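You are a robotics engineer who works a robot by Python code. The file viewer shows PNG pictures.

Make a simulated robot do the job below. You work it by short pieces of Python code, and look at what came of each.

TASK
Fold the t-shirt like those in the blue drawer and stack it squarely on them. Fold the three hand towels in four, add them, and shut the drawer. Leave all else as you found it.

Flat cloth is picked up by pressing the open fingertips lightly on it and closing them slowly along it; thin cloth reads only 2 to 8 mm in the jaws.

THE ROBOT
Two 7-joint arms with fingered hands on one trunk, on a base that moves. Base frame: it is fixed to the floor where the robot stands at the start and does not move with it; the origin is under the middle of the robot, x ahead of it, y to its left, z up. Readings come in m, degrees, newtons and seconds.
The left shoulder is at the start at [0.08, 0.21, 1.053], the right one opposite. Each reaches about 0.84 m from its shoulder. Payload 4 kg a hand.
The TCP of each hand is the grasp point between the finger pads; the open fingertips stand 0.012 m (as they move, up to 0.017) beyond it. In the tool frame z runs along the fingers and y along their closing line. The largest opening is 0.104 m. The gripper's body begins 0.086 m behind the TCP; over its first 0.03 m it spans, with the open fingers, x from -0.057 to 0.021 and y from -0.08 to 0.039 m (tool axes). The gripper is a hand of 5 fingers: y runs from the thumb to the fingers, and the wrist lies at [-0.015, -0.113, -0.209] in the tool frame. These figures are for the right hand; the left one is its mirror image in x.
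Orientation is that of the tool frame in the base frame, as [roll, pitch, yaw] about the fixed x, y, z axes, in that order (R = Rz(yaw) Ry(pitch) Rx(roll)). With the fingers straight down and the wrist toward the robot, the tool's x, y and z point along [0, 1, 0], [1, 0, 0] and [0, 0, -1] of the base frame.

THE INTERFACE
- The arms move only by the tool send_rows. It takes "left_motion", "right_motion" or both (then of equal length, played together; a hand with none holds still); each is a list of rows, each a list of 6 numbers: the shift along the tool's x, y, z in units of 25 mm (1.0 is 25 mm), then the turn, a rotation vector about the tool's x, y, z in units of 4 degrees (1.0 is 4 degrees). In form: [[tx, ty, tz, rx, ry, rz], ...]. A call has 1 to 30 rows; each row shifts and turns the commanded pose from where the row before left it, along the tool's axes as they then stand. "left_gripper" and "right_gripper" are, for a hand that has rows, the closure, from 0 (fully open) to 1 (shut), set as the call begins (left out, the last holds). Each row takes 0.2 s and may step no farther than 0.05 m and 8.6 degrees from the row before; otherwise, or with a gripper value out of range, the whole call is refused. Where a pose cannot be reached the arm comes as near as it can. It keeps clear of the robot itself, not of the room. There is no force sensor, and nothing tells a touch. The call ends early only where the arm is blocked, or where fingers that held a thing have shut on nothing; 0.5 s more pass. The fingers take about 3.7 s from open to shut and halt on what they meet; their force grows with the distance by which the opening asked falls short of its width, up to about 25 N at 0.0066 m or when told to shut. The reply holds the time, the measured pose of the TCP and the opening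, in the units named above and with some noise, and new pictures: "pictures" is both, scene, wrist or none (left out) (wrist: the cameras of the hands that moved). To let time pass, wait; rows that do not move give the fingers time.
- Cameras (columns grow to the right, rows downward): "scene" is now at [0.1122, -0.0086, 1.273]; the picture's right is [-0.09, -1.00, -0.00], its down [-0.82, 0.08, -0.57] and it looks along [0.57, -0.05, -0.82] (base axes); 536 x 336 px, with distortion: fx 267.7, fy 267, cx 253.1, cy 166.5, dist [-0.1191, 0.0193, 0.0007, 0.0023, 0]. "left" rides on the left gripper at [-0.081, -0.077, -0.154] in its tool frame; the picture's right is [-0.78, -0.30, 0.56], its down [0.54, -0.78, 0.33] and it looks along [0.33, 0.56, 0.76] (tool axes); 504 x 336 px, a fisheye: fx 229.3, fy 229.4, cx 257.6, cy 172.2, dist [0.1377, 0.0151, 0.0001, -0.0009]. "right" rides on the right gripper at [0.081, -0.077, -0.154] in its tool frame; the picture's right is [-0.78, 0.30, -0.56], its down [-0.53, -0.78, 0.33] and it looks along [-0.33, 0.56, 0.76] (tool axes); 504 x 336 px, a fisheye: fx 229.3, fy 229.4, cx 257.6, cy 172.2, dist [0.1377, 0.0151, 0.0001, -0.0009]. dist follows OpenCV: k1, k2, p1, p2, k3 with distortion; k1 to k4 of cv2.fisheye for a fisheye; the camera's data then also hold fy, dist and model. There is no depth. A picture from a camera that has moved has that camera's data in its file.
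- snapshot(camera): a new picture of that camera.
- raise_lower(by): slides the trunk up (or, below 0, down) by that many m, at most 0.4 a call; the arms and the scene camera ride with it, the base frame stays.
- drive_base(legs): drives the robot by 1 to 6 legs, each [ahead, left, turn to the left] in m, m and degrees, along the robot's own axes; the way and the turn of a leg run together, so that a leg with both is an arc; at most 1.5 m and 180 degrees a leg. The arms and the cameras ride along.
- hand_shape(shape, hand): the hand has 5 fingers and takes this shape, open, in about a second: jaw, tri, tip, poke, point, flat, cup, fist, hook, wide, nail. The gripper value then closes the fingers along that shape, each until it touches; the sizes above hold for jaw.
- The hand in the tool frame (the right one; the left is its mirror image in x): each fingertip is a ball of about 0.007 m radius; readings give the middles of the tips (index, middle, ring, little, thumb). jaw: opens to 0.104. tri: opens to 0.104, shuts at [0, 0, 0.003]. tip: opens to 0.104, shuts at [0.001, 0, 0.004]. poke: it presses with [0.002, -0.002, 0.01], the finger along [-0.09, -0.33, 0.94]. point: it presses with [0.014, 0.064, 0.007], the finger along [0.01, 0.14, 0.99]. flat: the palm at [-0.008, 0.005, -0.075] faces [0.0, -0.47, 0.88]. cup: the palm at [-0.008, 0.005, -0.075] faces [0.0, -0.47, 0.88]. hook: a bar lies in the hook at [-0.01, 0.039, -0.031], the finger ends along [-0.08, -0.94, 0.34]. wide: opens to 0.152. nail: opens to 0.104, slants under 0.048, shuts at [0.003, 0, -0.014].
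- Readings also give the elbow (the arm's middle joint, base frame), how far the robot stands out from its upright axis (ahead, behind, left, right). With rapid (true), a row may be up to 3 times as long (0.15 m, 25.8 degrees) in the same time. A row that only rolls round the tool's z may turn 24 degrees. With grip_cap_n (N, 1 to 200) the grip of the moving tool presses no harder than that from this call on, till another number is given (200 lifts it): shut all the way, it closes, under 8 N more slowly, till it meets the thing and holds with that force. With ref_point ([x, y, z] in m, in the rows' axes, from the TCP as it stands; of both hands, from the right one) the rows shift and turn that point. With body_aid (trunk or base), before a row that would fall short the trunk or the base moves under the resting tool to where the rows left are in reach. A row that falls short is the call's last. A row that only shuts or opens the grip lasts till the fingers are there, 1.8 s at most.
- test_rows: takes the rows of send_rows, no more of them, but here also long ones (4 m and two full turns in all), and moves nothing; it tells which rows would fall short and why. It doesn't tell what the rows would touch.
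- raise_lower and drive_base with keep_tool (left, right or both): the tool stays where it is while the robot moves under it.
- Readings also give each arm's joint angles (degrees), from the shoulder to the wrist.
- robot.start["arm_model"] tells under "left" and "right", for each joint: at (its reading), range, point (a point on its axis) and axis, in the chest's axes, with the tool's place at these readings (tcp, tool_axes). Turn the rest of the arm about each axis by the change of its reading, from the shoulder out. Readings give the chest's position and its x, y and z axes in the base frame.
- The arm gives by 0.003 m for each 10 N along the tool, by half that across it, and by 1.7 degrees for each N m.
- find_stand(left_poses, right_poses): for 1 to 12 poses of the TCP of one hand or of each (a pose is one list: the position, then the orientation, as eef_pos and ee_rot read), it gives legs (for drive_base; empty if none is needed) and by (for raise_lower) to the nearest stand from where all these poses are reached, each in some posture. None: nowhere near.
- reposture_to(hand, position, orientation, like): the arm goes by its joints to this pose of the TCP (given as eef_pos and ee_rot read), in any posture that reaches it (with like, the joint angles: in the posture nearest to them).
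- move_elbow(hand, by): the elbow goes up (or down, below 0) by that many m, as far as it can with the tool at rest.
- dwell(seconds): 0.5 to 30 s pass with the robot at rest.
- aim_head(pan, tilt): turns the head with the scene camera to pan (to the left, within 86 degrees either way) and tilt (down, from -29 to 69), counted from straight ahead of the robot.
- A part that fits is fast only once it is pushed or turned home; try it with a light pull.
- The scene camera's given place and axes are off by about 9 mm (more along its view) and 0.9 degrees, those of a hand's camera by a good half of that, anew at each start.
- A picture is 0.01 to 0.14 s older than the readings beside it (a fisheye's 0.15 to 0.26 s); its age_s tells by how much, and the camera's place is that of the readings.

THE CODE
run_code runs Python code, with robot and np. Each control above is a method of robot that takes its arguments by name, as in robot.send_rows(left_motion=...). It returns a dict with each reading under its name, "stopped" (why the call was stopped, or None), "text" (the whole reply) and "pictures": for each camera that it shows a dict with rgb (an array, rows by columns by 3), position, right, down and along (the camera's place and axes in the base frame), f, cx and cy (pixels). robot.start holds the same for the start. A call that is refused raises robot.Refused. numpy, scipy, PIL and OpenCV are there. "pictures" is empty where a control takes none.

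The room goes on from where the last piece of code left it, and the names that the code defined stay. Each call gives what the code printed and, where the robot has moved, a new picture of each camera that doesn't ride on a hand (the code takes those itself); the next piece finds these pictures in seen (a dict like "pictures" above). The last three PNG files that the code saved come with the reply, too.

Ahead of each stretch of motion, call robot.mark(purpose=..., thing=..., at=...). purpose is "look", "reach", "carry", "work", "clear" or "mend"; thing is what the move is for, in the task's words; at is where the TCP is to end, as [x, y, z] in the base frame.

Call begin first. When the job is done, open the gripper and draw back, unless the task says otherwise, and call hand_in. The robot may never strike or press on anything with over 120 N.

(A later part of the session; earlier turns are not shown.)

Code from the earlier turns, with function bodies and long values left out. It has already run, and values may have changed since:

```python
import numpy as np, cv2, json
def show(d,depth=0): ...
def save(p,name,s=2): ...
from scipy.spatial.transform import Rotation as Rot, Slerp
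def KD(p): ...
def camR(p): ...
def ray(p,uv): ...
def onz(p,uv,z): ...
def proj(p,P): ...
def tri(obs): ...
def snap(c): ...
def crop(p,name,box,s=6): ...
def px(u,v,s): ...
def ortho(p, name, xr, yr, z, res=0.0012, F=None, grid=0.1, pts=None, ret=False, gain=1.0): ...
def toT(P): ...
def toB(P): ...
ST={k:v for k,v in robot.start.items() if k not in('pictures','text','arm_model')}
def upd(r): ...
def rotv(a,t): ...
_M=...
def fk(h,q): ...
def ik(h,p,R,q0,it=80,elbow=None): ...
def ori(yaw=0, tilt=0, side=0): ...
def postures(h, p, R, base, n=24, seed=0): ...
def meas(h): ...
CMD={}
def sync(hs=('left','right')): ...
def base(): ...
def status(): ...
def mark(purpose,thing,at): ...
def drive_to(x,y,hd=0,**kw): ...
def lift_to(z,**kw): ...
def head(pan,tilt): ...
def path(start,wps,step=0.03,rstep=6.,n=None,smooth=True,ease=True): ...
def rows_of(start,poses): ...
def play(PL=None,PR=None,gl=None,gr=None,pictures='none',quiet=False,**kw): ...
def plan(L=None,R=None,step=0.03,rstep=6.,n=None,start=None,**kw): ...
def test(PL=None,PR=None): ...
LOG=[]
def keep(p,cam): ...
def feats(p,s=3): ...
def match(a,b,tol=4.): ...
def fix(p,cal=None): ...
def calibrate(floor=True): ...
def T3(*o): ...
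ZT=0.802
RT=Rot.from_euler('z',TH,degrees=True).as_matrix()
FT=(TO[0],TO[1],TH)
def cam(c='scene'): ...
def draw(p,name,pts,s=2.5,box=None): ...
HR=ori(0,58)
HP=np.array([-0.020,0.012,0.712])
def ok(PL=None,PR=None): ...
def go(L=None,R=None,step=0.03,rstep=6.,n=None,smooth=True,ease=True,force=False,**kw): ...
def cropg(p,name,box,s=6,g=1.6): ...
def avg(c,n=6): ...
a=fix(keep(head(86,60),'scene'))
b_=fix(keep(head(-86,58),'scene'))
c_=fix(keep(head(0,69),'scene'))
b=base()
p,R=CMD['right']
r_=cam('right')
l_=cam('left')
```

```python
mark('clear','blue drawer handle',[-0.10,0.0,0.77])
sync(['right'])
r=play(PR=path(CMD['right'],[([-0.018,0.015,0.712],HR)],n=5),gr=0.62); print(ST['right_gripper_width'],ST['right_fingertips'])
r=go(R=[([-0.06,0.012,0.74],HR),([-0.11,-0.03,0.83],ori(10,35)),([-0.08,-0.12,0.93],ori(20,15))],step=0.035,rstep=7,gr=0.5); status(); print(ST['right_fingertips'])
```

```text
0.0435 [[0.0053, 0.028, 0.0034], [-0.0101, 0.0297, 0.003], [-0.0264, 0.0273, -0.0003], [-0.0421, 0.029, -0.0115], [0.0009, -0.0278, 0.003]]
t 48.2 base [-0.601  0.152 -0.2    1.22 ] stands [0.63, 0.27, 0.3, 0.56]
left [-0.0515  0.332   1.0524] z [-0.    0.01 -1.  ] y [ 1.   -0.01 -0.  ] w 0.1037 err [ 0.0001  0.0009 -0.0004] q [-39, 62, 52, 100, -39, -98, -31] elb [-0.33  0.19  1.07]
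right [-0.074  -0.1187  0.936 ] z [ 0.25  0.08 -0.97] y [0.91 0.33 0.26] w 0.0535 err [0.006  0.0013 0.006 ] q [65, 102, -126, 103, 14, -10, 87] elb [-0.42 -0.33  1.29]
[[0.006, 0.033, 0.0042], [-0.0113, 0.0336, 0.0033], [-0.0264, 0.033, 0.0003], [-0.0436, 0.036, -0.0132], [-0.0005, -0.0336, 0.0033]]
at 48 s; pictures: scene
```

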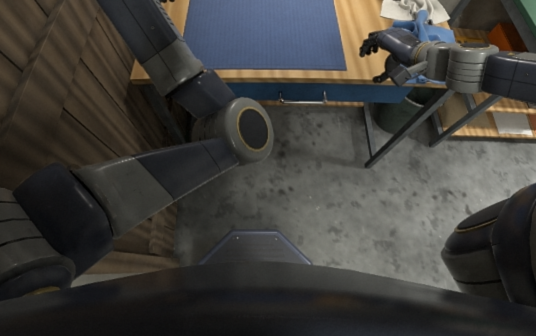

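```python
def chestRT(b):
    return Rot.from_euler('z',b[2],degrees=True).as_matrix(),np.array([b[0],b[1],b[3]])
def sim(h,q,poses,b,k=0.0,W=None,sub=2,mode=0):
    Rb,c=chestRT(b); m=_M[h]; q=np.array(q,float); lo,hi=m['rng'][:,0]+1,m['rng'][:,1]-1; mid=(lo+hi)/2; half=(hi-lo)/2; out=[]
    W=np.ones(7) if W is None else np.array(W,float)
    for p,R in poses:
        pl=(p-c)@Rb; Rl=Rb.T@R
        for it in range(8):
            t,Rc,pts,ax=fk(h,q); e=np.r_[pl-t,0.3*Rot.from_matrix(Rl@Rc.T).as_rotvec()]
            J=np.vstack([np.cross(ax,t-pts).T,0.3*ax.T]); free=np.ones(7)
            for _ in range(3):
                Jf=J*free*W; Ji=Jf.T@np.linalg.inv(Jf@Jf.T+1e-4*np.eye(6)); dq=W*(Ji@e)*(0.5 if it<3 else 1)
                if k and it<4:
                    u=(q-mid)/half; g=-u if mode==0 else -np.sign(u)*abs(u)**mode
                    dq=dq+W*((np.eye(7)-Ji@Jf)@(g*free))*k
                bad=((q<=lo+1e-6)&(dq<0))|((q>=hi-1e-6)&(dq>0))
                if not (bad&(free>0)).any(): break
                free[bad]=0
            dq=np.degrees(dq); dq*=min(1,12/max(1e-9,abs(dq).max())); q=np.clip(q+dq,lo,hi)
        t,Rc,pts,ax=fk(h,q); out.append((q.copy(),pts@Rb.T+c,np.linalg.norm(pl-t)+0.3*Rot.from_matrix(Rl@Rc.T).magnitude()))
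    return out
b0=(-0.614,0.152,-0.9,1.22)
def fkT(h,q,b):
    Rb,c=chestRT(b); t,R,pts,ax=fk(h,q); return Rb@t+c,Rb@R
cases=[([73,44,-66,127,39,-98,23],[([-0.10,0.005,0.775],ori(-0.8,55))],[82,22,-133,72,-103,-53,134],b0),
([82,22,-133,72,-103,-53,134],[(HP-HR[:,2]*0.045,HR),(HP,HR)],[18,24,-82,30,-106,-61,158],b0),
([18,24,-82,30,-106,-61,158],[(HP-[0.15,0,0],HR)],[84,18,-145,55,-110,-69,147],b0),
([16,29,-101,27,-86,-67,159],[([-0.06,0.012,0.74],HR),([-0.11,-0.03,0.83],ori(10,35)),([-0.08,-0.12,0.93],ori(20,15))],[65,102,-126,103,14,-10,87],(-0.601,0.152,-0.2,1.22))]
for q0,w,q1,b in cases:
    P=path(fkT('right',q0,b),w); print('real',q1)
    for k,mode in((0,0),(0.05,0),(0.2,0),(0.1,3),(0.3,5)): print('  ',k,mode,sim('right',q0,P,b,k,mode=mode)[-1][0].round())
r=upd(robot.send_rows(right_motion=[[0]*6])) if False else None
```

```text
real [82, 22, -133, 72, -103, -53, 134]
   0 0 [  92.   17. -132.   70. -114.  -46.  138.]
   0.05 0 [  72.   25. -129.   70.  -96.  -57.  134.]
   0.2 0 [ 19. -10. -26.  70.  12.  32. -15.]
   0.1 3 [  67.   28. -130.   70.  -91.  -60.  134.]
   0.3 5 [  64.   30. -130.   70.  -88.  -62.  134.]
real [18, 24, -82, 30, -106, -61, 158]
   0 0 [  17.   25.  -81.   29. -106.  -61.  159.]
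   0.05 0 [ 18.  27. -91.  29. -96. -63. 158.]
   0.2 0 [ 17.  28. -94.  29. -93. -64. 158.]
   0.1 3 [ 18.  27. -90.  29. -97. -63. 158.]
   0.3 5 [ 18.  27. -91.  29. -96. -63. 158.]
real [84, 18, -145, 55, -110, -69, 147]
   0 0 [  83.   18. -145.   55. -109.  -69.  148.]
   0.05 0 [  66.   23. -143.   55.  -94.  -77.  146.]
   0.2 0 [  49.   28. -145.   55.  -77.  -86.  147.]
   0.1 3 [  66.   22. -143.   55.  -95.  -76.  146.]
   0.3 5 [  65.   23. -143.   55.  -93.  -77.  146.]
real [65, 102, -126, 103, 14, -10, 87]
   0 0 [  64.  103. -129.  102.   -6.   -9.  110.]
   0.05 0 [  67.   99. -125.  102.   17.  -10.   83.]
   0.2 0 [  74.   85. -112.  102.   55.  -20.   30.]
   0.1 3 [  66.  100. -126.  102.   13.   -9.   88.]
   0.3 5 [  67.   99. -125.  102.   19.  -10.   80.]
at 48 s; pictures: none, as the robot has not moved
```

```python
r_=cam('right'); l_=cam('left'); save(r_,'a.png',2); save(l_,'b.png',2)
print(robot.find_stand(right_poses=[list(map(float,np.r_[toB([0.68,0.0,0.815]),Rot.from_matrix(RT@ori(0,0)).as_euler('xyz',degrees=True)]))])['text'])
```

```text
legs: [[0.525, 0.0, 0.0], [0.0, 0.0, 30.0]]
by: -0.1
at 48 s; pictures: scene, a.png, b.png
```

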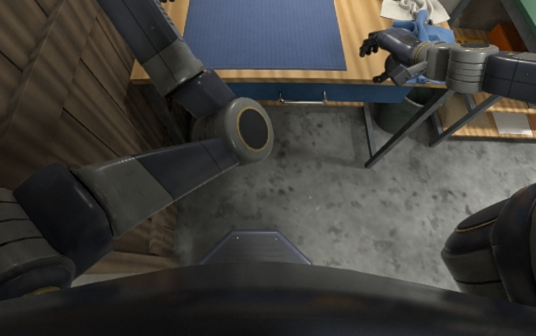

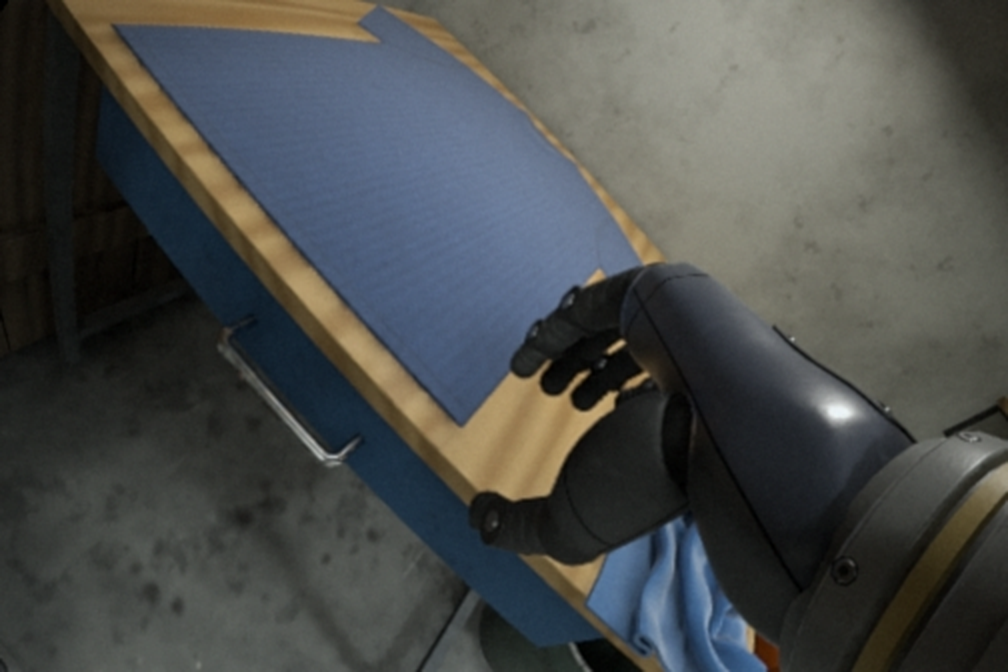

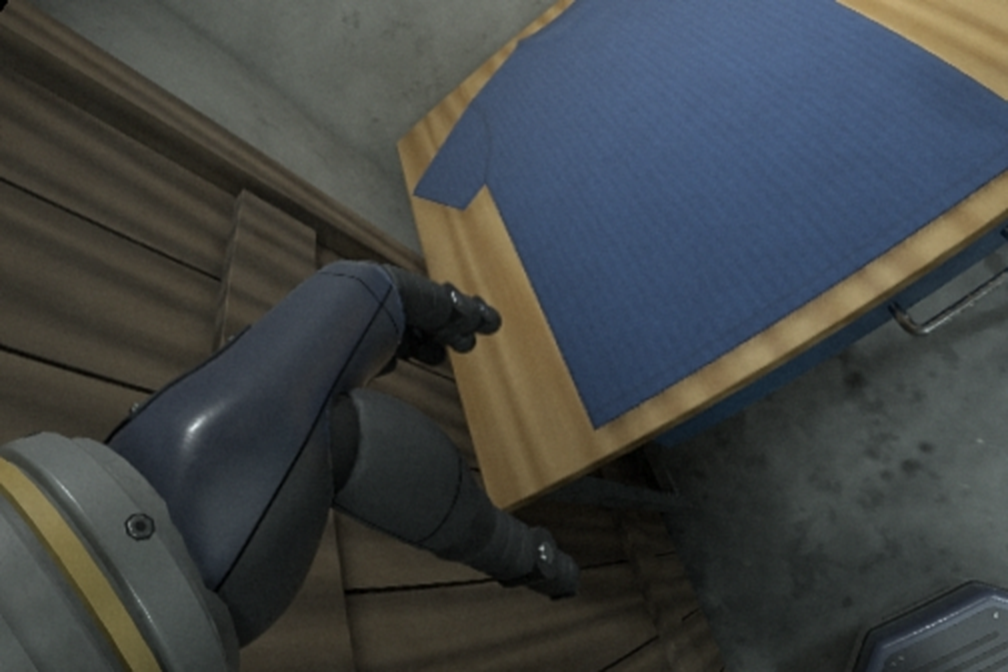

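```python
s_=cam('scene')
for u in (150,200,255,320,380): 
    v={150:270,200:265,255:263,320:266,380:274}[u]
    print((toT(onz(s_,[u,v],0.78))-np.r_[base()[:2],0]).round(3),end=' ')
print()
def segd(a0,a1,b0,b1):
    t=np.linspace(0,1,7)[:,None]; A=a0+(a1-a0)*t; d=b1-b0; s=np.clip(((A-b0)@d)/max(d@d,1e-9),0,1)
    return np.linalg.norm(A-(b0+s[:,None]*d),axis=1).min()
def caps(h,pts,pose):
    p,R=pose; m=1 if h=='right' else -1; T=lambda x,y,z:p+R@np.array([m*x,y,z])
    return [(pts[1],pts[3],0.058),(pts[3],pts[5],0.05),(pts[5],T(-0.015,-0.02,-0.085),0.045),(T(-0.015,0.02,-0.07),T(-0.012,0.01,-0.02),0.033),(T(0.081,-0.077,-0.154),T(0.02,-0.07,-0.16),0.024)]
def clear(h,pts,pose,b,drawer=0):
    C=caps(h,pts,pose); wall=min(0.57-max(c[0][1],c[1][1])-c[2] for c in C); wall=min(wall,min(0.77-max(c[0][0],c[1][0])-c[2] for c in C))
    tab=1
    for c in C[:3]+C[4:]:
        for t in (0,.5,1):
            P=c[0]+(c[1]-c[0])*t; tab=min(tab,np.linalg.norm([max(-P[0],0),max(abs(P[1])-0.52,0),max(P[2]-ZT,0.66-P[2],0)])-c[2])
            if drawer: tab=min(tab,np.linalg.norm([max(-drawer-P[0],P[0]+drawer-0.02,0),max(abs(P[1])-0.35,0),max(P[2]-0.77,0.66-P[2],0)])-c[2])
    t0=np.array([b[0],b[1],0.3]); t1=np.array([b[0],b[1],b[3]+0.25])
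    tr=min(segd(c[0],c[1],t0,t1)-c[2]-0.125 for c in C[1:])
    return wall,tab,tr,C
def check(PL,PR,b=None,q=None,verbose=True,drawer=0,every=1):
    b=base() if b is None else b; q=q or {}
    n=max(len(P) for P in(PL,PR) if P is not None); out={}; CC={}
    for h,P in(('left',PL),('right',PR)):
        q0=q.get(h,ST[h+'_joint angles'])
        if P is None: P=[fkT(h,q0,b)]
        S=sim(h,q0,P,b,0.01,mode=3); cl=[clear(h,s[1],p,b,drawer) for s,p in zip(S,P)]
        Q=np.array([s[0] for s in S]); rng=_M[h]['rng']
        out[h]=dict(err=max(s[2] for s in S),wall=min(c[0] for c in cl),tab=min(c[1] for c in cl),trunk=min(c[2] for c in cl),marg=np.minimum(Q-rng[:,0],rng[:,1]-Q).min(),dq=abs(np.diff(np.vstack([q0,Q]),axis=0)).max(),q=Q[-1],elb=S[-1][1][3])
        CC[h]=[c[3] for c in cl]; CC[h]+=[CC[h][-1]]*(n-len(cl))
    out['arms']=min(segd(a[0],a[1],c[0],c[1])-a[2]-c[2] for i in range(0,n,every) for a in CC['left'][i] for c in CC['right'][i])
    if verbose:
        for h in('left','right'): print(h,{k:(np.round(v,3) if k not in('q','marg','dq') else np.round(v).astype(int)).tolist() for k,v in out[h].items()})
        print('arms',round(out['arms'],3))
    return out
def arc(p0,p1,hgt,R0,R1,n,power=1.0):
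    t=np.linspace(0,1,n+1)[1:]; s=(1-np.cos(np.pi*t))/2; s=0.5*s+0.5*t
    P=np.array(p0)+np.outer(s,np.array(p1)-np.array(p0)); P[:,2]+=hgt*np.sin(np.pi*t)**power
    return list(zip(P,Slerp([0,1],Rot.from_matrix([R0,R1]))(t).as_matrix()))
def best_start(h,P,b,n=14,drawer=0):
    res=[]
    for q,elb,mg in postures(h,P[0][0],P[0][1],b,n):
        if any(abs(q-r[1]).max()<8 for r in res): continue
        S=sim(h,q,P,b,0.01,mode=3); cl=np.array([clear(h,s[1],p,b,drawer)[:3] for s,p in zip(S,P)]).min(0)
        Q=np.array([s[0] for s in S]); rng=_M[h]['rng']; mg=np.minimum(Q-rng[:,0],rng[:,1]-Q).min(); e=max(s[2] for s in S)
        res.append((min(cl.min(),0.05)+min(mg,20)*0.002-10*e,q,cl.round(3),round(mg),round(e,4),elb))
    return sorted(res,key=lambda r:-r[0])
ZP=0.813
for b in [(-0.24,-0.02,20,1.15),(-0.24,0.03,25,1.15),(-0.24,-0.05,10,1.15)]:
    F=[(np.array([0.54,-0.21,ZP]),ori(10))]+arc([0.54,-0.21,ZP],[0.54,0.2,ZP+0.01],0.17,ori(10),ori(25,20),8)
    N=[(np.array([0.048,-0.065,ZP]),ori(-80))]+arc([0.048,-0.065,ZP],[0.048,0.06,ZP+0.01],0.06,ori(-80),ori(-80),8)
    print(b)
    for r in best_start('right',F,b)[:3]: print(' R',r)
    for r in best_start('left',N,b)[:3]: print(' L',r)
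```

```text
[0.079 0.244 0.78 ] [0.093 0.127 0.78 ] [0.098 0.002 0.78 ] [ 0.09  -0.145  0.78 ] [ 0.068 -0.284  0.78 ] 
(-0.24, -0.02, 20, 1.15)
 R (np.float64(0.07074348827932452), array([ 32.,  56., -18.,  43.,  22., -61., -12.]), array([0.175, 0.049, 0.213]), 11, np.float64(0.0), array([ 0.135, -0.247,  0.967]))
 R (np.float64(0.07074124639898687), array([ 26.,  55.,  -1.,  43.,  12., -62., -17.]), array([0.175, 0.049, 0.205]), 11, np.float64(0.0), array([ 0.137, -0.217,  0.962]))
 R (np.float64(0.07073951799260438), array([ 23.,  55.,   9.,  43.,   5., -63., -21.]), array([0.175, 0.049, 0.199]), 11, np.float64(0.0), array([ 0.14 , -0.198,  0.963]))
 L (np.float64(0.08657950553386742), array([   7.,   66., -100.,  102.,   67.,  -49.,   -3.]), array([0.07 , 0.051, 0.047]), 34, np.float64(0.0), array([-1.000e-03,  3.460e-01,  1.033e+00]))
 L (np.float64(0.06607199662822376), array([-18.,  21., -37., 102.,  37., -88., -34.]), array([0.272, 0.051, 0.047]), 10, np.float64(0.0), array([-0.148,  0.219,  0.864]))
 L (np.float64(0.05338047304216074), array([ -19.,  110., -144.,  102.,  -35.,   -1.,  145.]), array([0.141, 0.051, 0.047]), 3, np.float64(0.0), array([0.036, 0.221, 1.269]))
(-0.24, 0.03, 25, 1.15)
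 R (np.float64(0.08903346987150859), array([ 42.,  54., -11.,  44.,  22., -63., -22.]), array([0.175, 0.049, 0.212]), 37, np.float64(0.0), array([ 0.14 , -0.199,  0.96 ]))
 R (np.float64(0.08903346985032348), array([ 35.,  54.,   9.,  44.,   9., -65., -28.]), array([0.175, 0.049, 0.189]), 35, np.float64(0.0), array([ 0.149, -0.162,  0.96 ]))
 R (np.float64(0.0890334698322591), array([ 31.,  55.,  18.,  44.,   3., -65., -32.]), array([0.175, 0.049, 0.18 ]), 34, np.float64(0.0), array([ 0.153, -0.145,  0.963]))
 L (np.float64(0.08604311186582932), array([-10.,  55., -84.,  92.,  60., -60.,  -8.]), array([0.081, 0.051, 0.046]), 41, np.float64(0.0), array([-0.028,  0.338,  0.977]))
 L (np.float64(0.08522876728047903), array([-25.,  32., -47.,  92.,  41., -80., -25.]), array([0.205, 0.051, 0.046]), 20, np.float64(0.0), array([-0.113,  0.268,  0.888]))
 L (np.float64(0.07340031649378455), array([-36.,  27., -31.,  92.,  35., -84., -31.]), array([0.239, 0.051, 0.045]), 14, np.float64(0.0), array([-0.137,  0.241,  0.876]))
(-0.24, -0.05, 10, 1.15)
 R (np.float64(-0.4981334854353328), array([ 18.,  65., -34.,  28.,  33., -52.,  -4.]), array([0.175, 0.049, 0.185]), 1, np.float64(0.0549), array([ 0.134, -0.291,  1.01 ]))
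 R (np.float64(-0.49813505256129426), array([ 15.,  64., -20.,  28.,  22., -54.,  -7.]), array([0.175, 0.049, 0.181]), 1, np.float64(0.0549), array([ 0.132, -0.272,  1.001]))
 R (np.float64(-0.498140139132869), array([  9.,  63.,   6.,  28.,   3., -55., -14.]), array([0.175, 0.049, 0.173]), 1, np.float64(0.0549), array([ 0.131, -0.235,  0.997]))
 L (np.float64(0.0899999999887322), array([  25.,   67., -106.,  112.,   62.,  -48.,    2.]), array([0.074, 0.051, 0.051]), 25, np.float64(0.0), array([0.015, 0.348, 1.038]))
 L (np.float64(0.05936823882913454), array([  5.,  12., -46., 112.,  35., -92., -37.]), array([0.298, 0.051, 0.051]), 5, np.float64(0.0), array([-0.157,  0.197,  0.854]))
 L (np.float64(0.055661354884199384), array([ -4.,  10., -36., 112.,  33., -93., -39.]), array([0.314, 0.051, 0.051]), 3, np.float64(0.0), array([-0.164,  0.186,  0.852]))
at 48 s; pictures: none, as the robot has not moved
```

```python
def rel(pose,bf,bn=None):
    """pose wanted once the base is at bf -> pose to take now"""
    bn=base() if bn is None else bn
    Rf,cf=chestRT(bf); Rn,cn=chestRT(bn); M=Rn@Rf.T
    return M@(np.array(pose[0],float)-cf)+cn,M@pose[1]
def repost(h,pose,like):
    r=upd(robot.reposture_to(hand=h,position=[float(v) for v in toB(pose[0])],orientation=[float(v) for v in Rot.from_matrix(RT@pose[1]).as_euler('xyz',degrees=True)],like=[float(v) for v in like]))
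    if r['stopped']: print('STOPPED',r['stopped'])
    CMD[h]=(np.array(pose[0],float),pose[1])
    if np.linalg.norm(meas(h)[0]-CMD[h][0])>0.004: print('repost off',meas(h)[0]-CMD[h][0]); sync([h])
    return r
B1=(-0.225,0.03,25,1.15)
F0=np.array([0.548,-0.209,ZP]); N0=np.array([0.046,-0.089,ZP])
pR=rel((F0+[0,0,0.06],ori(13)),B1); pL=rel((N0+[0,0,0.06],ori(-85)),B1)
print(pR[0],pL[0])
PL,_=plan(L=[pL],step=0.04,rstep=8)
o=check(PL,None)
Rb,c=chestRT(base())
print(ik('right',(pR[0]-c)@Rb,Rb.T@pR[1],[42,54,-20,54,22,-63,-22])[0].round())
F=[(F0,ori(13))]+arc(F0,[0.548,0.2,ZP+0.01],0.17,ori(13),ori(25,10),10)
N=[(N0,ori(-85))]+arc(N0+[0,0.015,0],[0.046,0.07,ZP+0.01],0.07,ori(-85),ori(-85,35),10)
o2=check(N,F,B1,dict(left=o['left']['q'],right=[42,54,-20,54,22,-63,-22]))
```

```text
[-0.00298981 -0.39314378  0.9434    ] [-0.40611947 -0.07082333  0.9434    ]
left {'err': 0.0, 'wall': 0.149, 'tab': 0.296, 'trunk': -0.121, 'marg': 3, 'dq': 6, 'q': [-95, 41, 46, 94, 3, -104, -57], 'elb': [-0.554, 0.179, 0.985]}
right {'err': 0.0, 'wall': 0.569, 'tab': 0.196, 'trunk': 0.304, 'marg': 21, 'dq': 0, 'q': [65, 102, -126, 103, 15, -10, 87], 'elb': [-0.419, -0.329, 1.293]}
arms 0.073
[ 45.  58. -16.  50.  27. -72. -21.]
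left {'err': 0.0, 'wall': 0.237, 'tab': 0.034, 'trunk': -0.102, 'marg': 5, 'dq': 9, 'q': [-86, 10, 74, 98, 64, -103, -83], 'elb': [-0.238, 0.205, 0.854]}
right {'err': 0.0, 'wall': 0.166, 'tab': 0.051, 'trunk': 0.233, 'marg': 30, 'dq': 11, 'q': [5, 61, -27, 32, 14, -44, 13], 'elb': [0.175, -0.049, 0.989]}
arms 0.058
at 48 s; pictures: none, as the robot has not moved
```

```python
def jcheck(h,pose,like,b=None,drawer=0):
    b=base() if b is None else b; Rb,c=chestRT(b)
    q1,e,_=ik(h,(pose[0]-c)@Rb,Rb.T@pose[1],like); q0=np.array(ST[h+'_joint angles']); cl=[]; zs=[]; am=[]
    o='left' if h=='right' else 'right'; qo=ST[o+'_joint angles']; Co=caps(o,fk(o,qo)[2]@Rb.T+c,fkT(o,qo,b))
    for t in np.linspace(0,1,15):
        q=q0+(q1-q0)*t; P=fkT(h,q,b); k=clear(h,fk(h,q)[2]@Rb.T+c,P,b,drawer); cl.append(k[:3]); zs.append(P[0])
        am.append(min(segd(a[0],a[1],d[0],d[1])-a[2]-d[2] for a in k[3] for d in Co))
    print(h,'q',q1.round().astype(int).tolist(),'e',round(e,4),'wall,tab,trunk',np.min(cl,0).round(3),'arms',round(min(am),3),'tcp min',np.min(zs,0).round(2),'max',np.max(zs,0).round(2)); return q1
qR=jcheck('right',pR,[45,58,-25,50,30,-70,-18]); qL=jcheck('left',pL,[-15,55,-70,92,55,-70,-12])
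o2=check(path(rel(pL,base(),B1),[N[0]])+N,path(rel(pR,base(),B1),[F[0]])+F,B1,dict(left=qL,right=qR))
```

```text
right q [48, 59, -23, 50, 32, -71, -18] e 0.0 wall,tab,trunk [0.569 0.183 0.289] arms 0.21 tcp min [-0.08 -0.4   0.94] max [ 0.11 -0.12  1.15]
left q [-19, 55, -69, 94, 60, -73, -10] e 0.0 wall,tab,trunk [0.149 0.301 0.041] arms 0.005 tcp min [-0.41 -0.1   0.94] max [-0.01  0.33  1.21]
left {'err': 0.0, 'wall': 0.126, 'tab': 0.034, 'trunk': 0.033, 'marg': 35, 'dq': 9, 'q': [53, 16, -84, 98, 85, -80, -76], 'elb': [-0.246, 0.336, 0.861]}
right {'err': 0.0, 'wall': 0.166, 'tab': 0.051, 'trunk': 0.239, 'marg': 30, 'dq': 11, 'q': [7, 62, -33, 32, 18, -44, 15], 'elb': [0.18, -0.057, 0.993]}
arms 0.044
at 48 s; pictures: none, as the robot has not moved
```

```python
mark('reach','t-shirt right sleeve and hem corner',F0)
repost('right',pR,qR)
qL=jcheck('left',pL,qL)
repost('left',pL,qL); status()
S=head(-15,55)
drive_to(B1[0],B1[1],B1[2]); status()
save(cam('scene'),'a.png',2.5); save(cam('left'),'b.png',2); save(cam('right'),'c.png',2)
```

```text
left q [-19, 55, -69, 94, 60, -73, -10] e 0.0 wall,tab,trunk [0.149 0.301 0.041] arms 0.015 tcp min [-0.41 -0.1   0.94] max [-0.01  0.33  1.21]
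t 57.0 base [-0.601  0.152 -0.2    1.22 ] stands [0.67, 0.27, 0.29, 0.61]
left [-0.4059 -0.0709  0.9436] z [ 0. -0. -1.] y [-0.35 -0.94  0.  ] w 0.1037 err [ 0.0003 -0.0001  0.0002] q [-19, 53, -68, 95, 59, -74, -10] elb [-0.29  0.3   1.03]
right [-0.003  -0.393   0.9437] z [-0. -0. -1.] y [ 0.98 -0.21  0.  ] w 0.0535 err [0.     0.0002 0.0003] q [48, 58, -21, 52, 30, -72, -19] elb [-0.36 -0.24  1.05]
t 61.3 base [-0.221  0.037 25.4    1.22 ] stands [0.67, 0.27, 0.29, 0.61]
left [ 0.0511 -0.0802  0.9439] z [-0.  0. -1.] y [ 0.1  -0.99 -0.  ] w 0.1037 err [0. 0. 0.] q [-20, 53, -67, 95, 59, -74, -10] elb [-0.01  0.3   1.04]
right [ 0.5545 -0.1921  0.944 ] z [ 0. -0. -1.] y [0.97 0.24 0.  ] w 0.0535 err [0. 0. 0.] q [48, 58, -21, 52, 30, -72, -18] elb [ 0.16 -0.22  1.05]
at 61 s; pictures: scene, a.png, b.png, c.png
```

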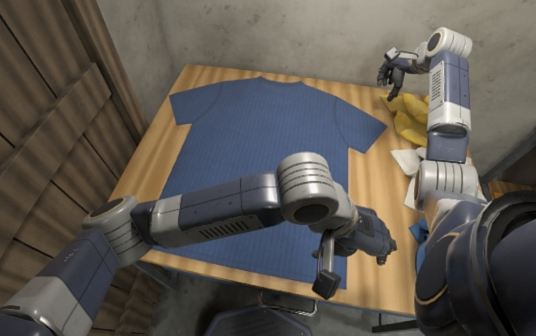

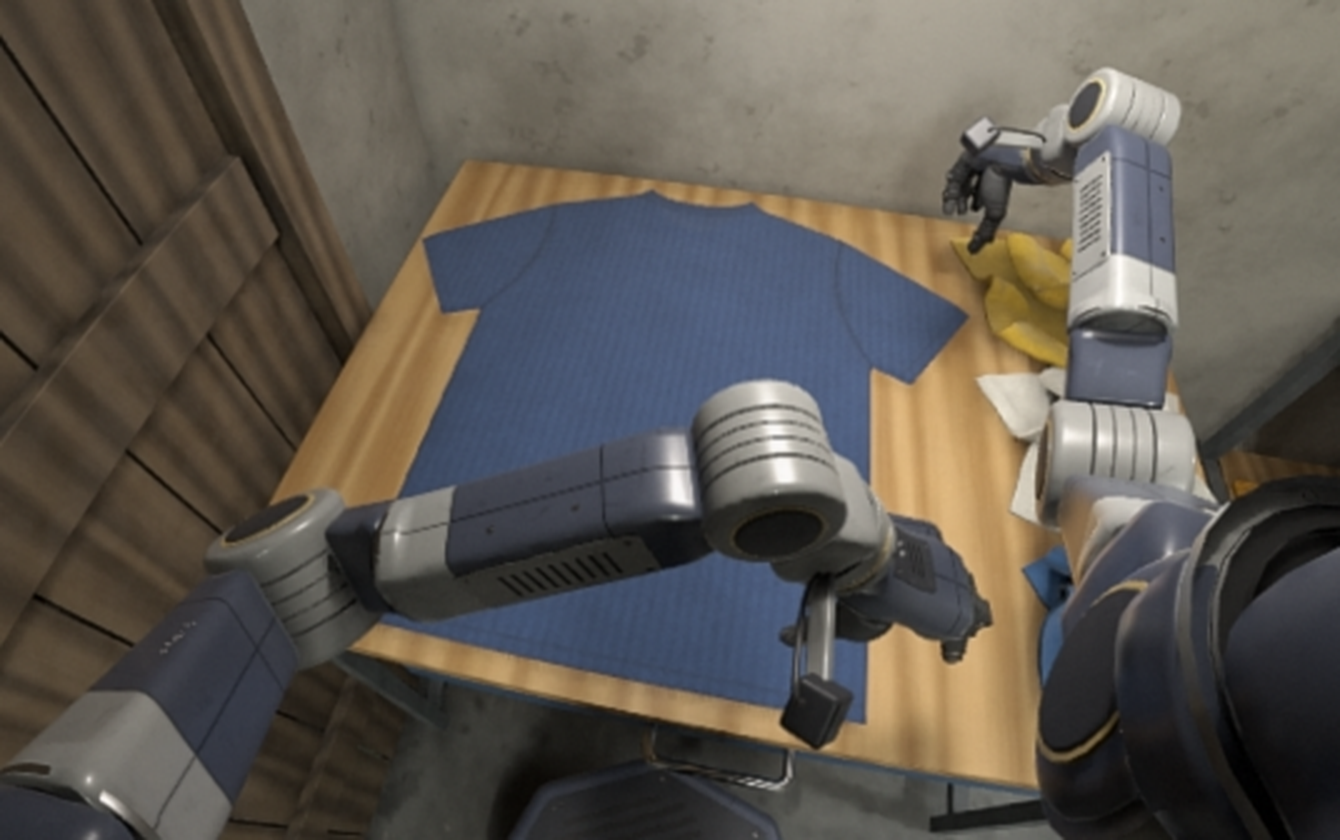

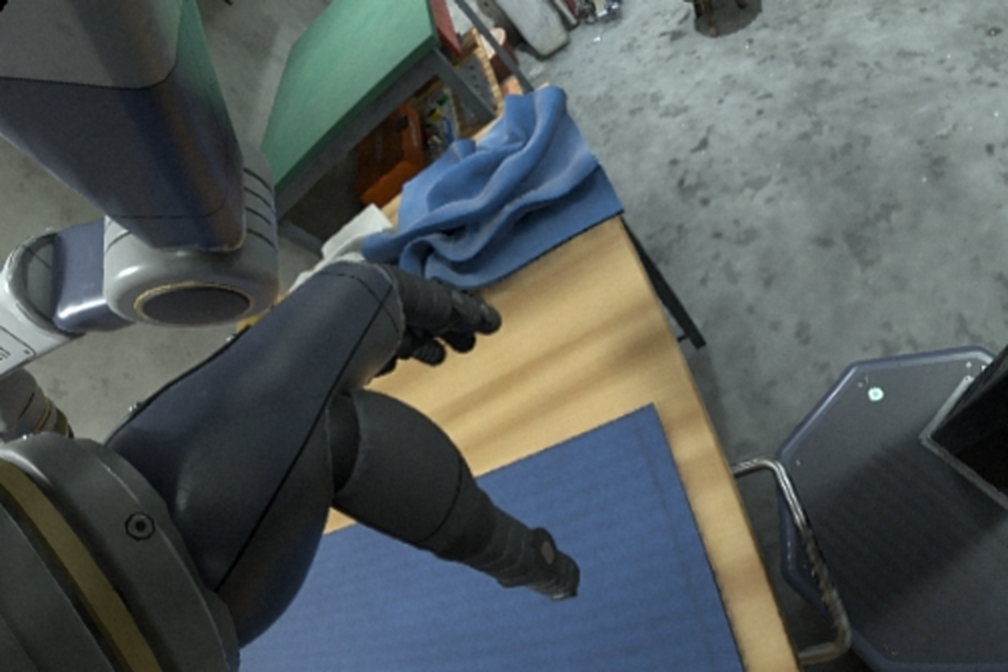

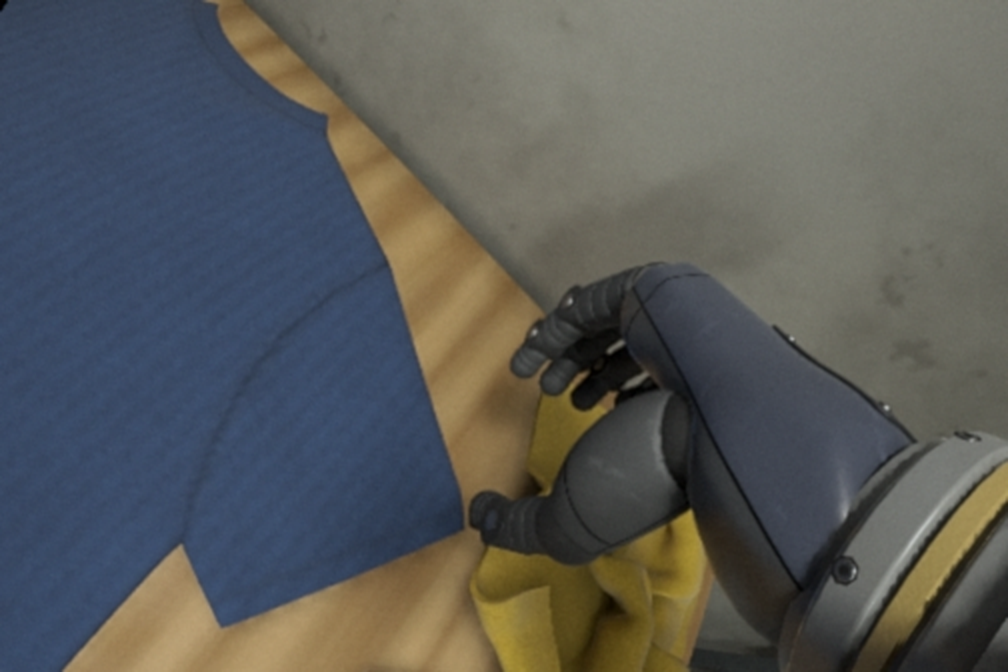

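```python
s_,l_,r_=[fix(p) for p in LOG[-3:]]
def Z(p,u,v,s,z=0.804): return toT(onz(p,px(u,v,s),z)).round(4)
print('sleeve',T3((s_,968,316,2.5),(r_,464,528,2)),Z(r_,464,528,2),Z(s_,968,316,2.5))
print('sleeve low',T3((s_,911,384,2.5),(r_,222,627,2)))
print('collar',T3((s_,753,203,2.5),(r_,327,115,2)))
print('hem',T3((s_,866,724,2.5),(l_,653,403,2)),Z(l_,653,403,2))
print('L sleeve',Z(s_,423,239,2.5),Z(s_,442,313,2.5),Z(s_,480,310,2.5),'collar L',Z(s_,653,190,2.5))
lift_to(1.15)
r=go(L=[(N0+[0,0,0.012],ori(-85))],R=[(F0+[0,0,0.012],ori(13))],n=12,gl=0.70,gr=0.62); status()
print(ST['left_fingertips'],ST['right_fingertips'])
```

```text
sleeve (array([ 0.5523, -0.2522,  0.8038]), [[0.4, -0.0], [-0.7, -0.6]]) [ 0.5523 -0.2535  0.804 ] [ 0.5518 -0.2507  0.804 ]
sleeve low (array([ 0.4175, -0.1671,  0.8076]), [[0.1, 0.0], [-0.2, -0.2]])
collar (array([0.7261, 0.0501, 0.8052]), [[-0.1, -0.5], [-0.3, 1.0]])
hem (array([ 0.0208, -0.1148,  0.8096]), [[-0.0, 0.2], [-0.3, 0.1]]) [ 0.0216 -0.1168  0.804 ]
L sleeve [0.5592 0.5075 0.804 ] [0.4251 0.4265 0.804 ] [0.4389 0.3786 0.804 ] collar L [0.7269 0.2012 0.804 ]
t 65.6 base [-0.221  0.037 25.4    1.15 ] stands [0.65, 0.27, 0.29, 0.62]
left [ 0.0463 -0.0885  0.8242] z [-0.  0. -1.] y [ 0.09 -1.   -0.  ] w 0.03 err [ 0.0003  0.0005 -0.0008] q [-20, 48, -71, 91, 55, -69, -14] elb [-0.03  0.3   0.94]
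right [ 0.5482 -0.2098  0.8244] z [-0. -0. -1.] y [ 0.97  0.23 -0.  ] w 0.0405 err [ 0.0002 -0.0008 -0.0006] q [49, 54, -21, 49, 31, -66, -22] elb [ 0.15 -0.22  0.96]
[[-0.0064, 0.0229, 0.0038], [0.0116, 0.0223, 0.004], [0.0262, 0.023, 0.0003], [0.0428, 0.0249, -0.0125], [-0.001, -0.0234, 0.0027]] [[0.0053, 0.0257, 0.0032], [-0.0111, 0.0277, 0.0039], [-0.0266, 0.0271, 0.0], [-0.0419, 0.03, -0.013], [-0.0005, -0.0273, 0.0022]]
at 66 s; pictures: scene
```

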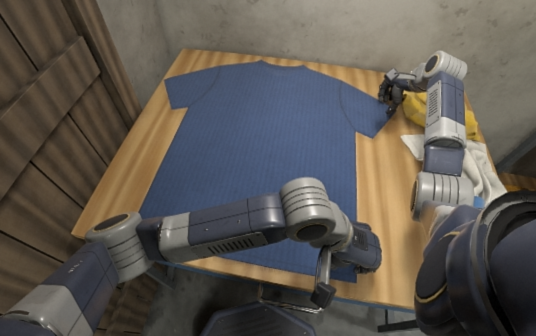

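```python
N0=np.array([0.043,-0.089,ZP]); F0=np.array([0.544,-0.211,ZP])
def tips(h): return np.array(ST[h+'_fingertips'])
for z in (0.817,0.814):
    r=go(L=[([N0[0],N0[1],z],None)],R=[([F0[0],F0[1],z],None)],n=2)
    print(z,[(meas(h)[0]-CMD[h][0]).round(4) for h in CMD],[tips(h)[[0,1,4]].round(4).tolist() for h in CMD])
l_=cam('left'); r_=cam('right'); cropg(l_,'a.png',(170,120,370,300),5,1.3); cropg(r_,'b.png',(150,120,350,300),5,1.3)
```

```text
0.817 [array([ 0.0001,  0.0005, -0.0006]), array([ 0.0005, -0.0005, -0.0012])] [[[-0.0064, 0.0229, 0.0038], [0.0116, 0.0223, 0.004], [-0.001, -0.0234, 0.0027]], [[0.0053, 0.0257, 0.0032], [-0.0111, 0.0277, 0.0039], [-0.0005, -0.0273, 0.0022]]]
0.814 [array([ 0.    ,  0.0003, -0.0006]), array([ 0.0002, -0.0006, -0.0002])] [[[-0.0064, 0.0229, 0.0038], [0.0116, 0.0223, 0.004], [-0.001, -0.0234, 0.0027]], [[0.0056, 0.0269, 0.0036], [-0.0111, 0.0277, 0.0039], [-0.0005, -0.0278, 0.0034]]]
at 67 s; pictures: scene, a.png, b.png
```

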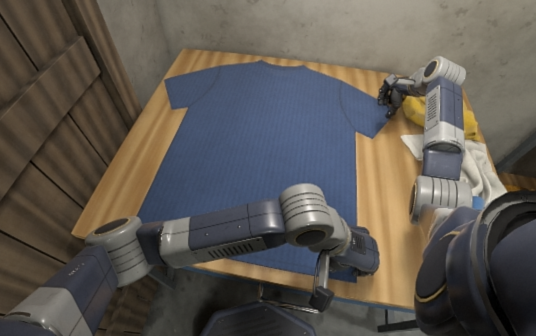

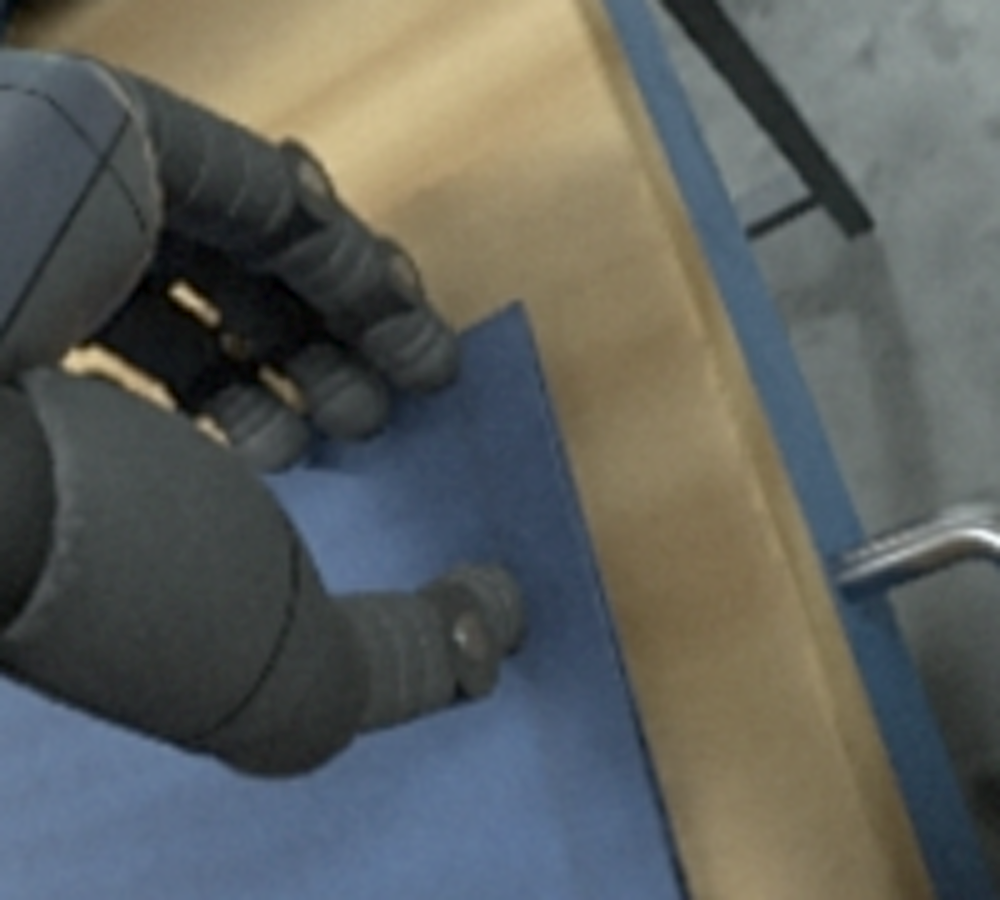

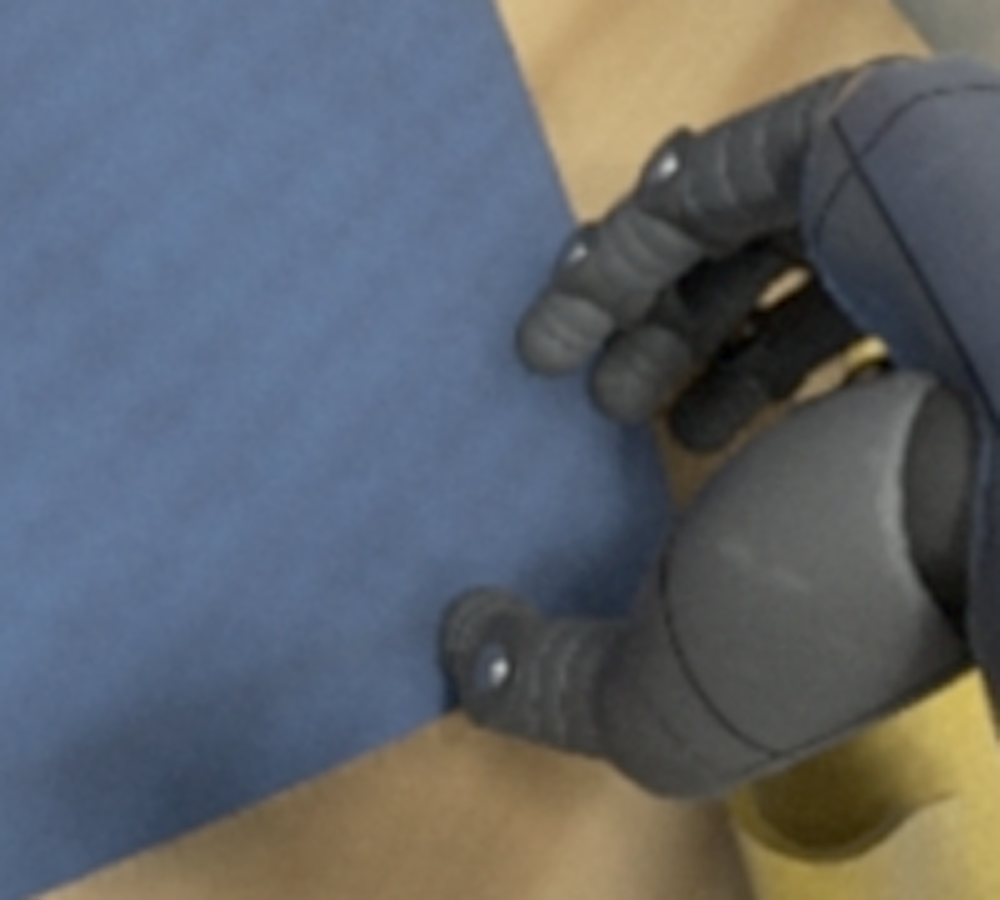

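```python
r=go(L=[([N0[0],N0[1],0.811],None)],R=[([F0[0],F0[1],0.812],None)],n=2)
print([(meas(h)[0]-CMD[h][0]).round(4) for h in CMD],[tips(h)[[0,1,4]].round(4).tolist() for h in CMD])
l_=cam('left'); r_=cam('right'); cropg(l_,'a.png',(170,120,370,300),5,1.3); cropg(r_,'b.png',(150,120,350,300),5,1.3)
```

```text
[array([-0.0002,  0.0005,  0.0013]), array([ 0.0003, -0.0002,  0.0019])] [[[-0.0064, 0.0229, 0.0038], [0.0116, 0.0223, 0.004], [-0.001, -0.0234, 0.0027]], [[0.0056, 0.0269, 0.0036], [-0.0111, 0.0277, 0.0039], [-0.0005, -0.0278, 0.0034]]]
at 68 s; pictures: scene, a.png, b.png
```

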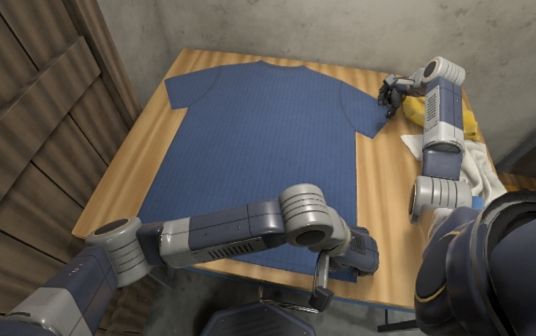

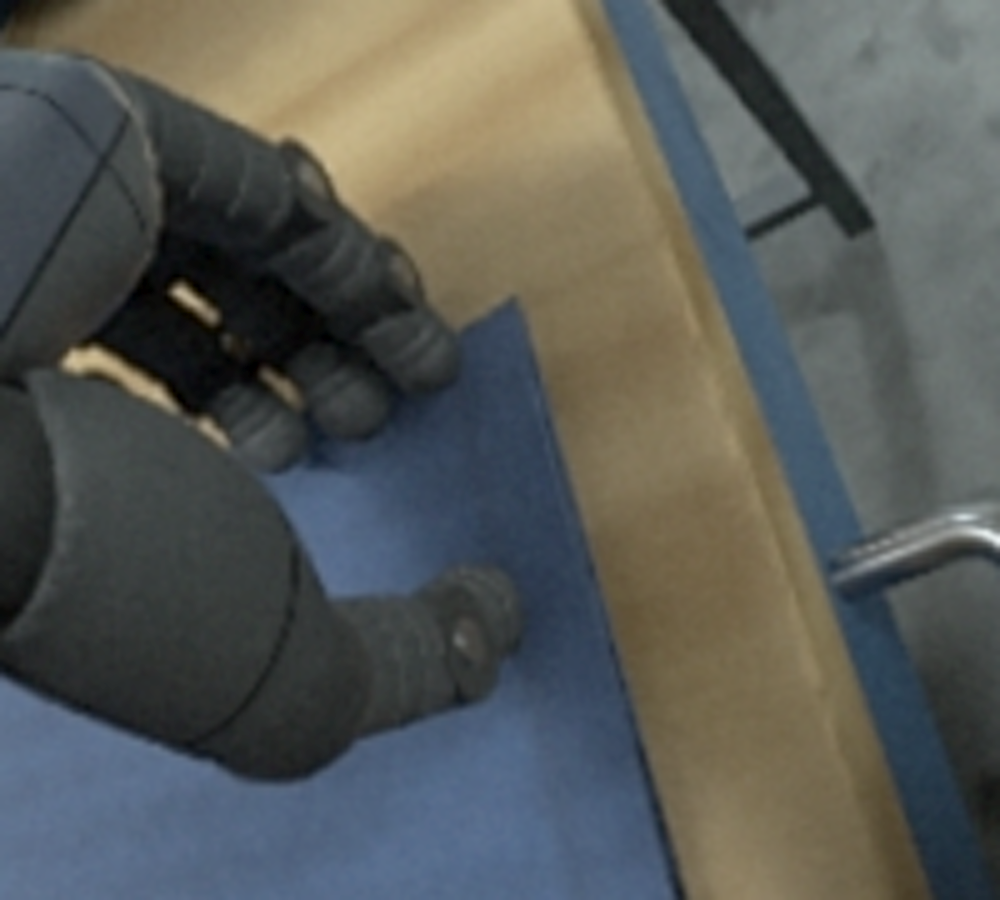

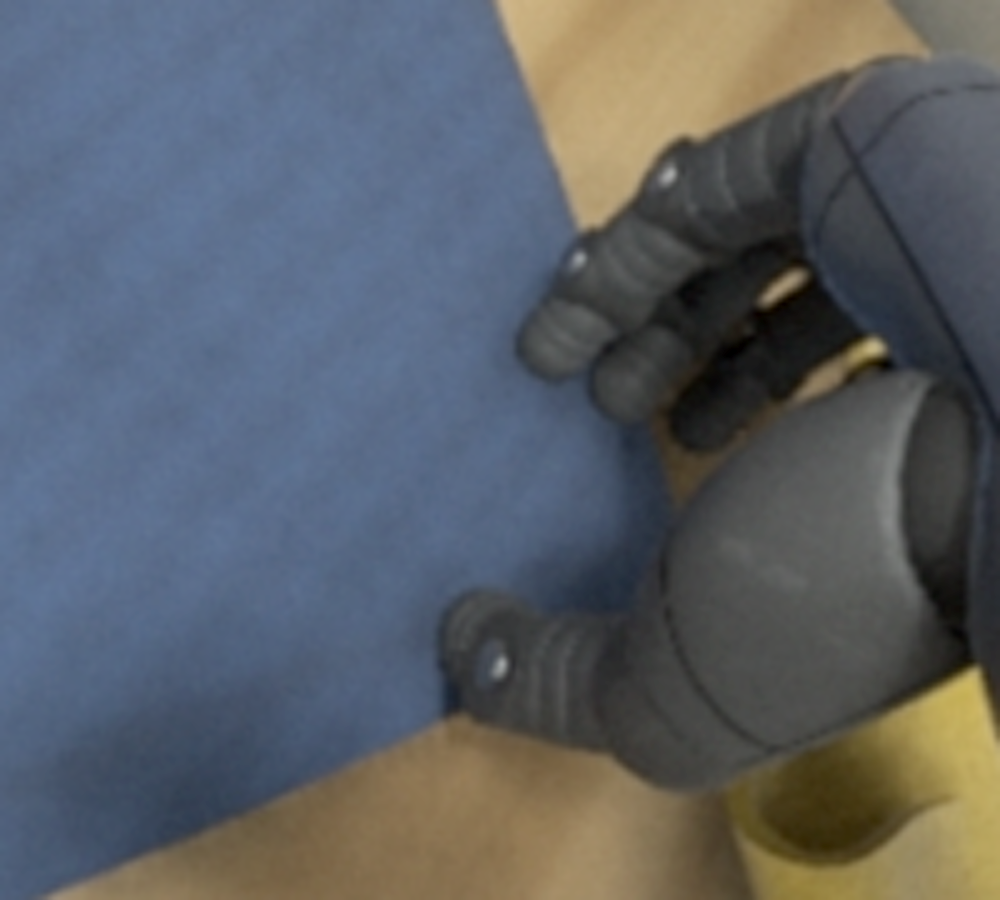

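```python
mark('work','t-shirt right side fold',[0.544,0.2,0.82])
pl,Rl=CMD['left']
PL=[(pl+np.array([0,min(1,(i+1)/5)*0.012,0]),Rl) for i in range(9)]; PR=[CMD['right']]*9
r=play(PL,PR,gl=1,gr=1); status(); print([tips(h)[[0,1,4]].round(4).tolist() for h in CMD])
l_=cam('left'); r_=cam('right'); cropg(l_,'a.png',(170,120,370,300),5,1.3); cropg(r_,'b.png',(150,120,350,300),5,1.3)
```

```text
t 70.6 base [-0.221  0.037 25.4    1.15 ] stands [0.63, 0.27, 0.29, 0.62]
left [ 0.0428 -0.0767  0.8129] z [-0.  0. -1.] y [ 0.09 -1.   -0.  ] w 0.0 err [-0.0002  0.0003  0.0019] q [-16, 45, -72, 92, 54, -68, -16] elb [-0.04  0.31  0.94]
right [ 0.5442 -0.2112  0.8149] z [ 0. -0. -1.] y [0.97 0.22 0.  ] w 0.0 err [ 0.0002 -0.0002  0.0029] q [49, 53, -21, 49, 30, -65, -23] elb [ 0.14 -0.22  0.96]
[[[-0.0056, 0.0033, 0.0047], [0.0126, 0.0014, 0.0038], [0.0002, -0.0097, 0.0041]], [[0.0055, 0.0044, 0.0059], [-0.0104, 0.0051, 0.0049], [0.0, -0.0076, 0.0047]]]
at 71 s; pictures: scene, a.png, b.png
```

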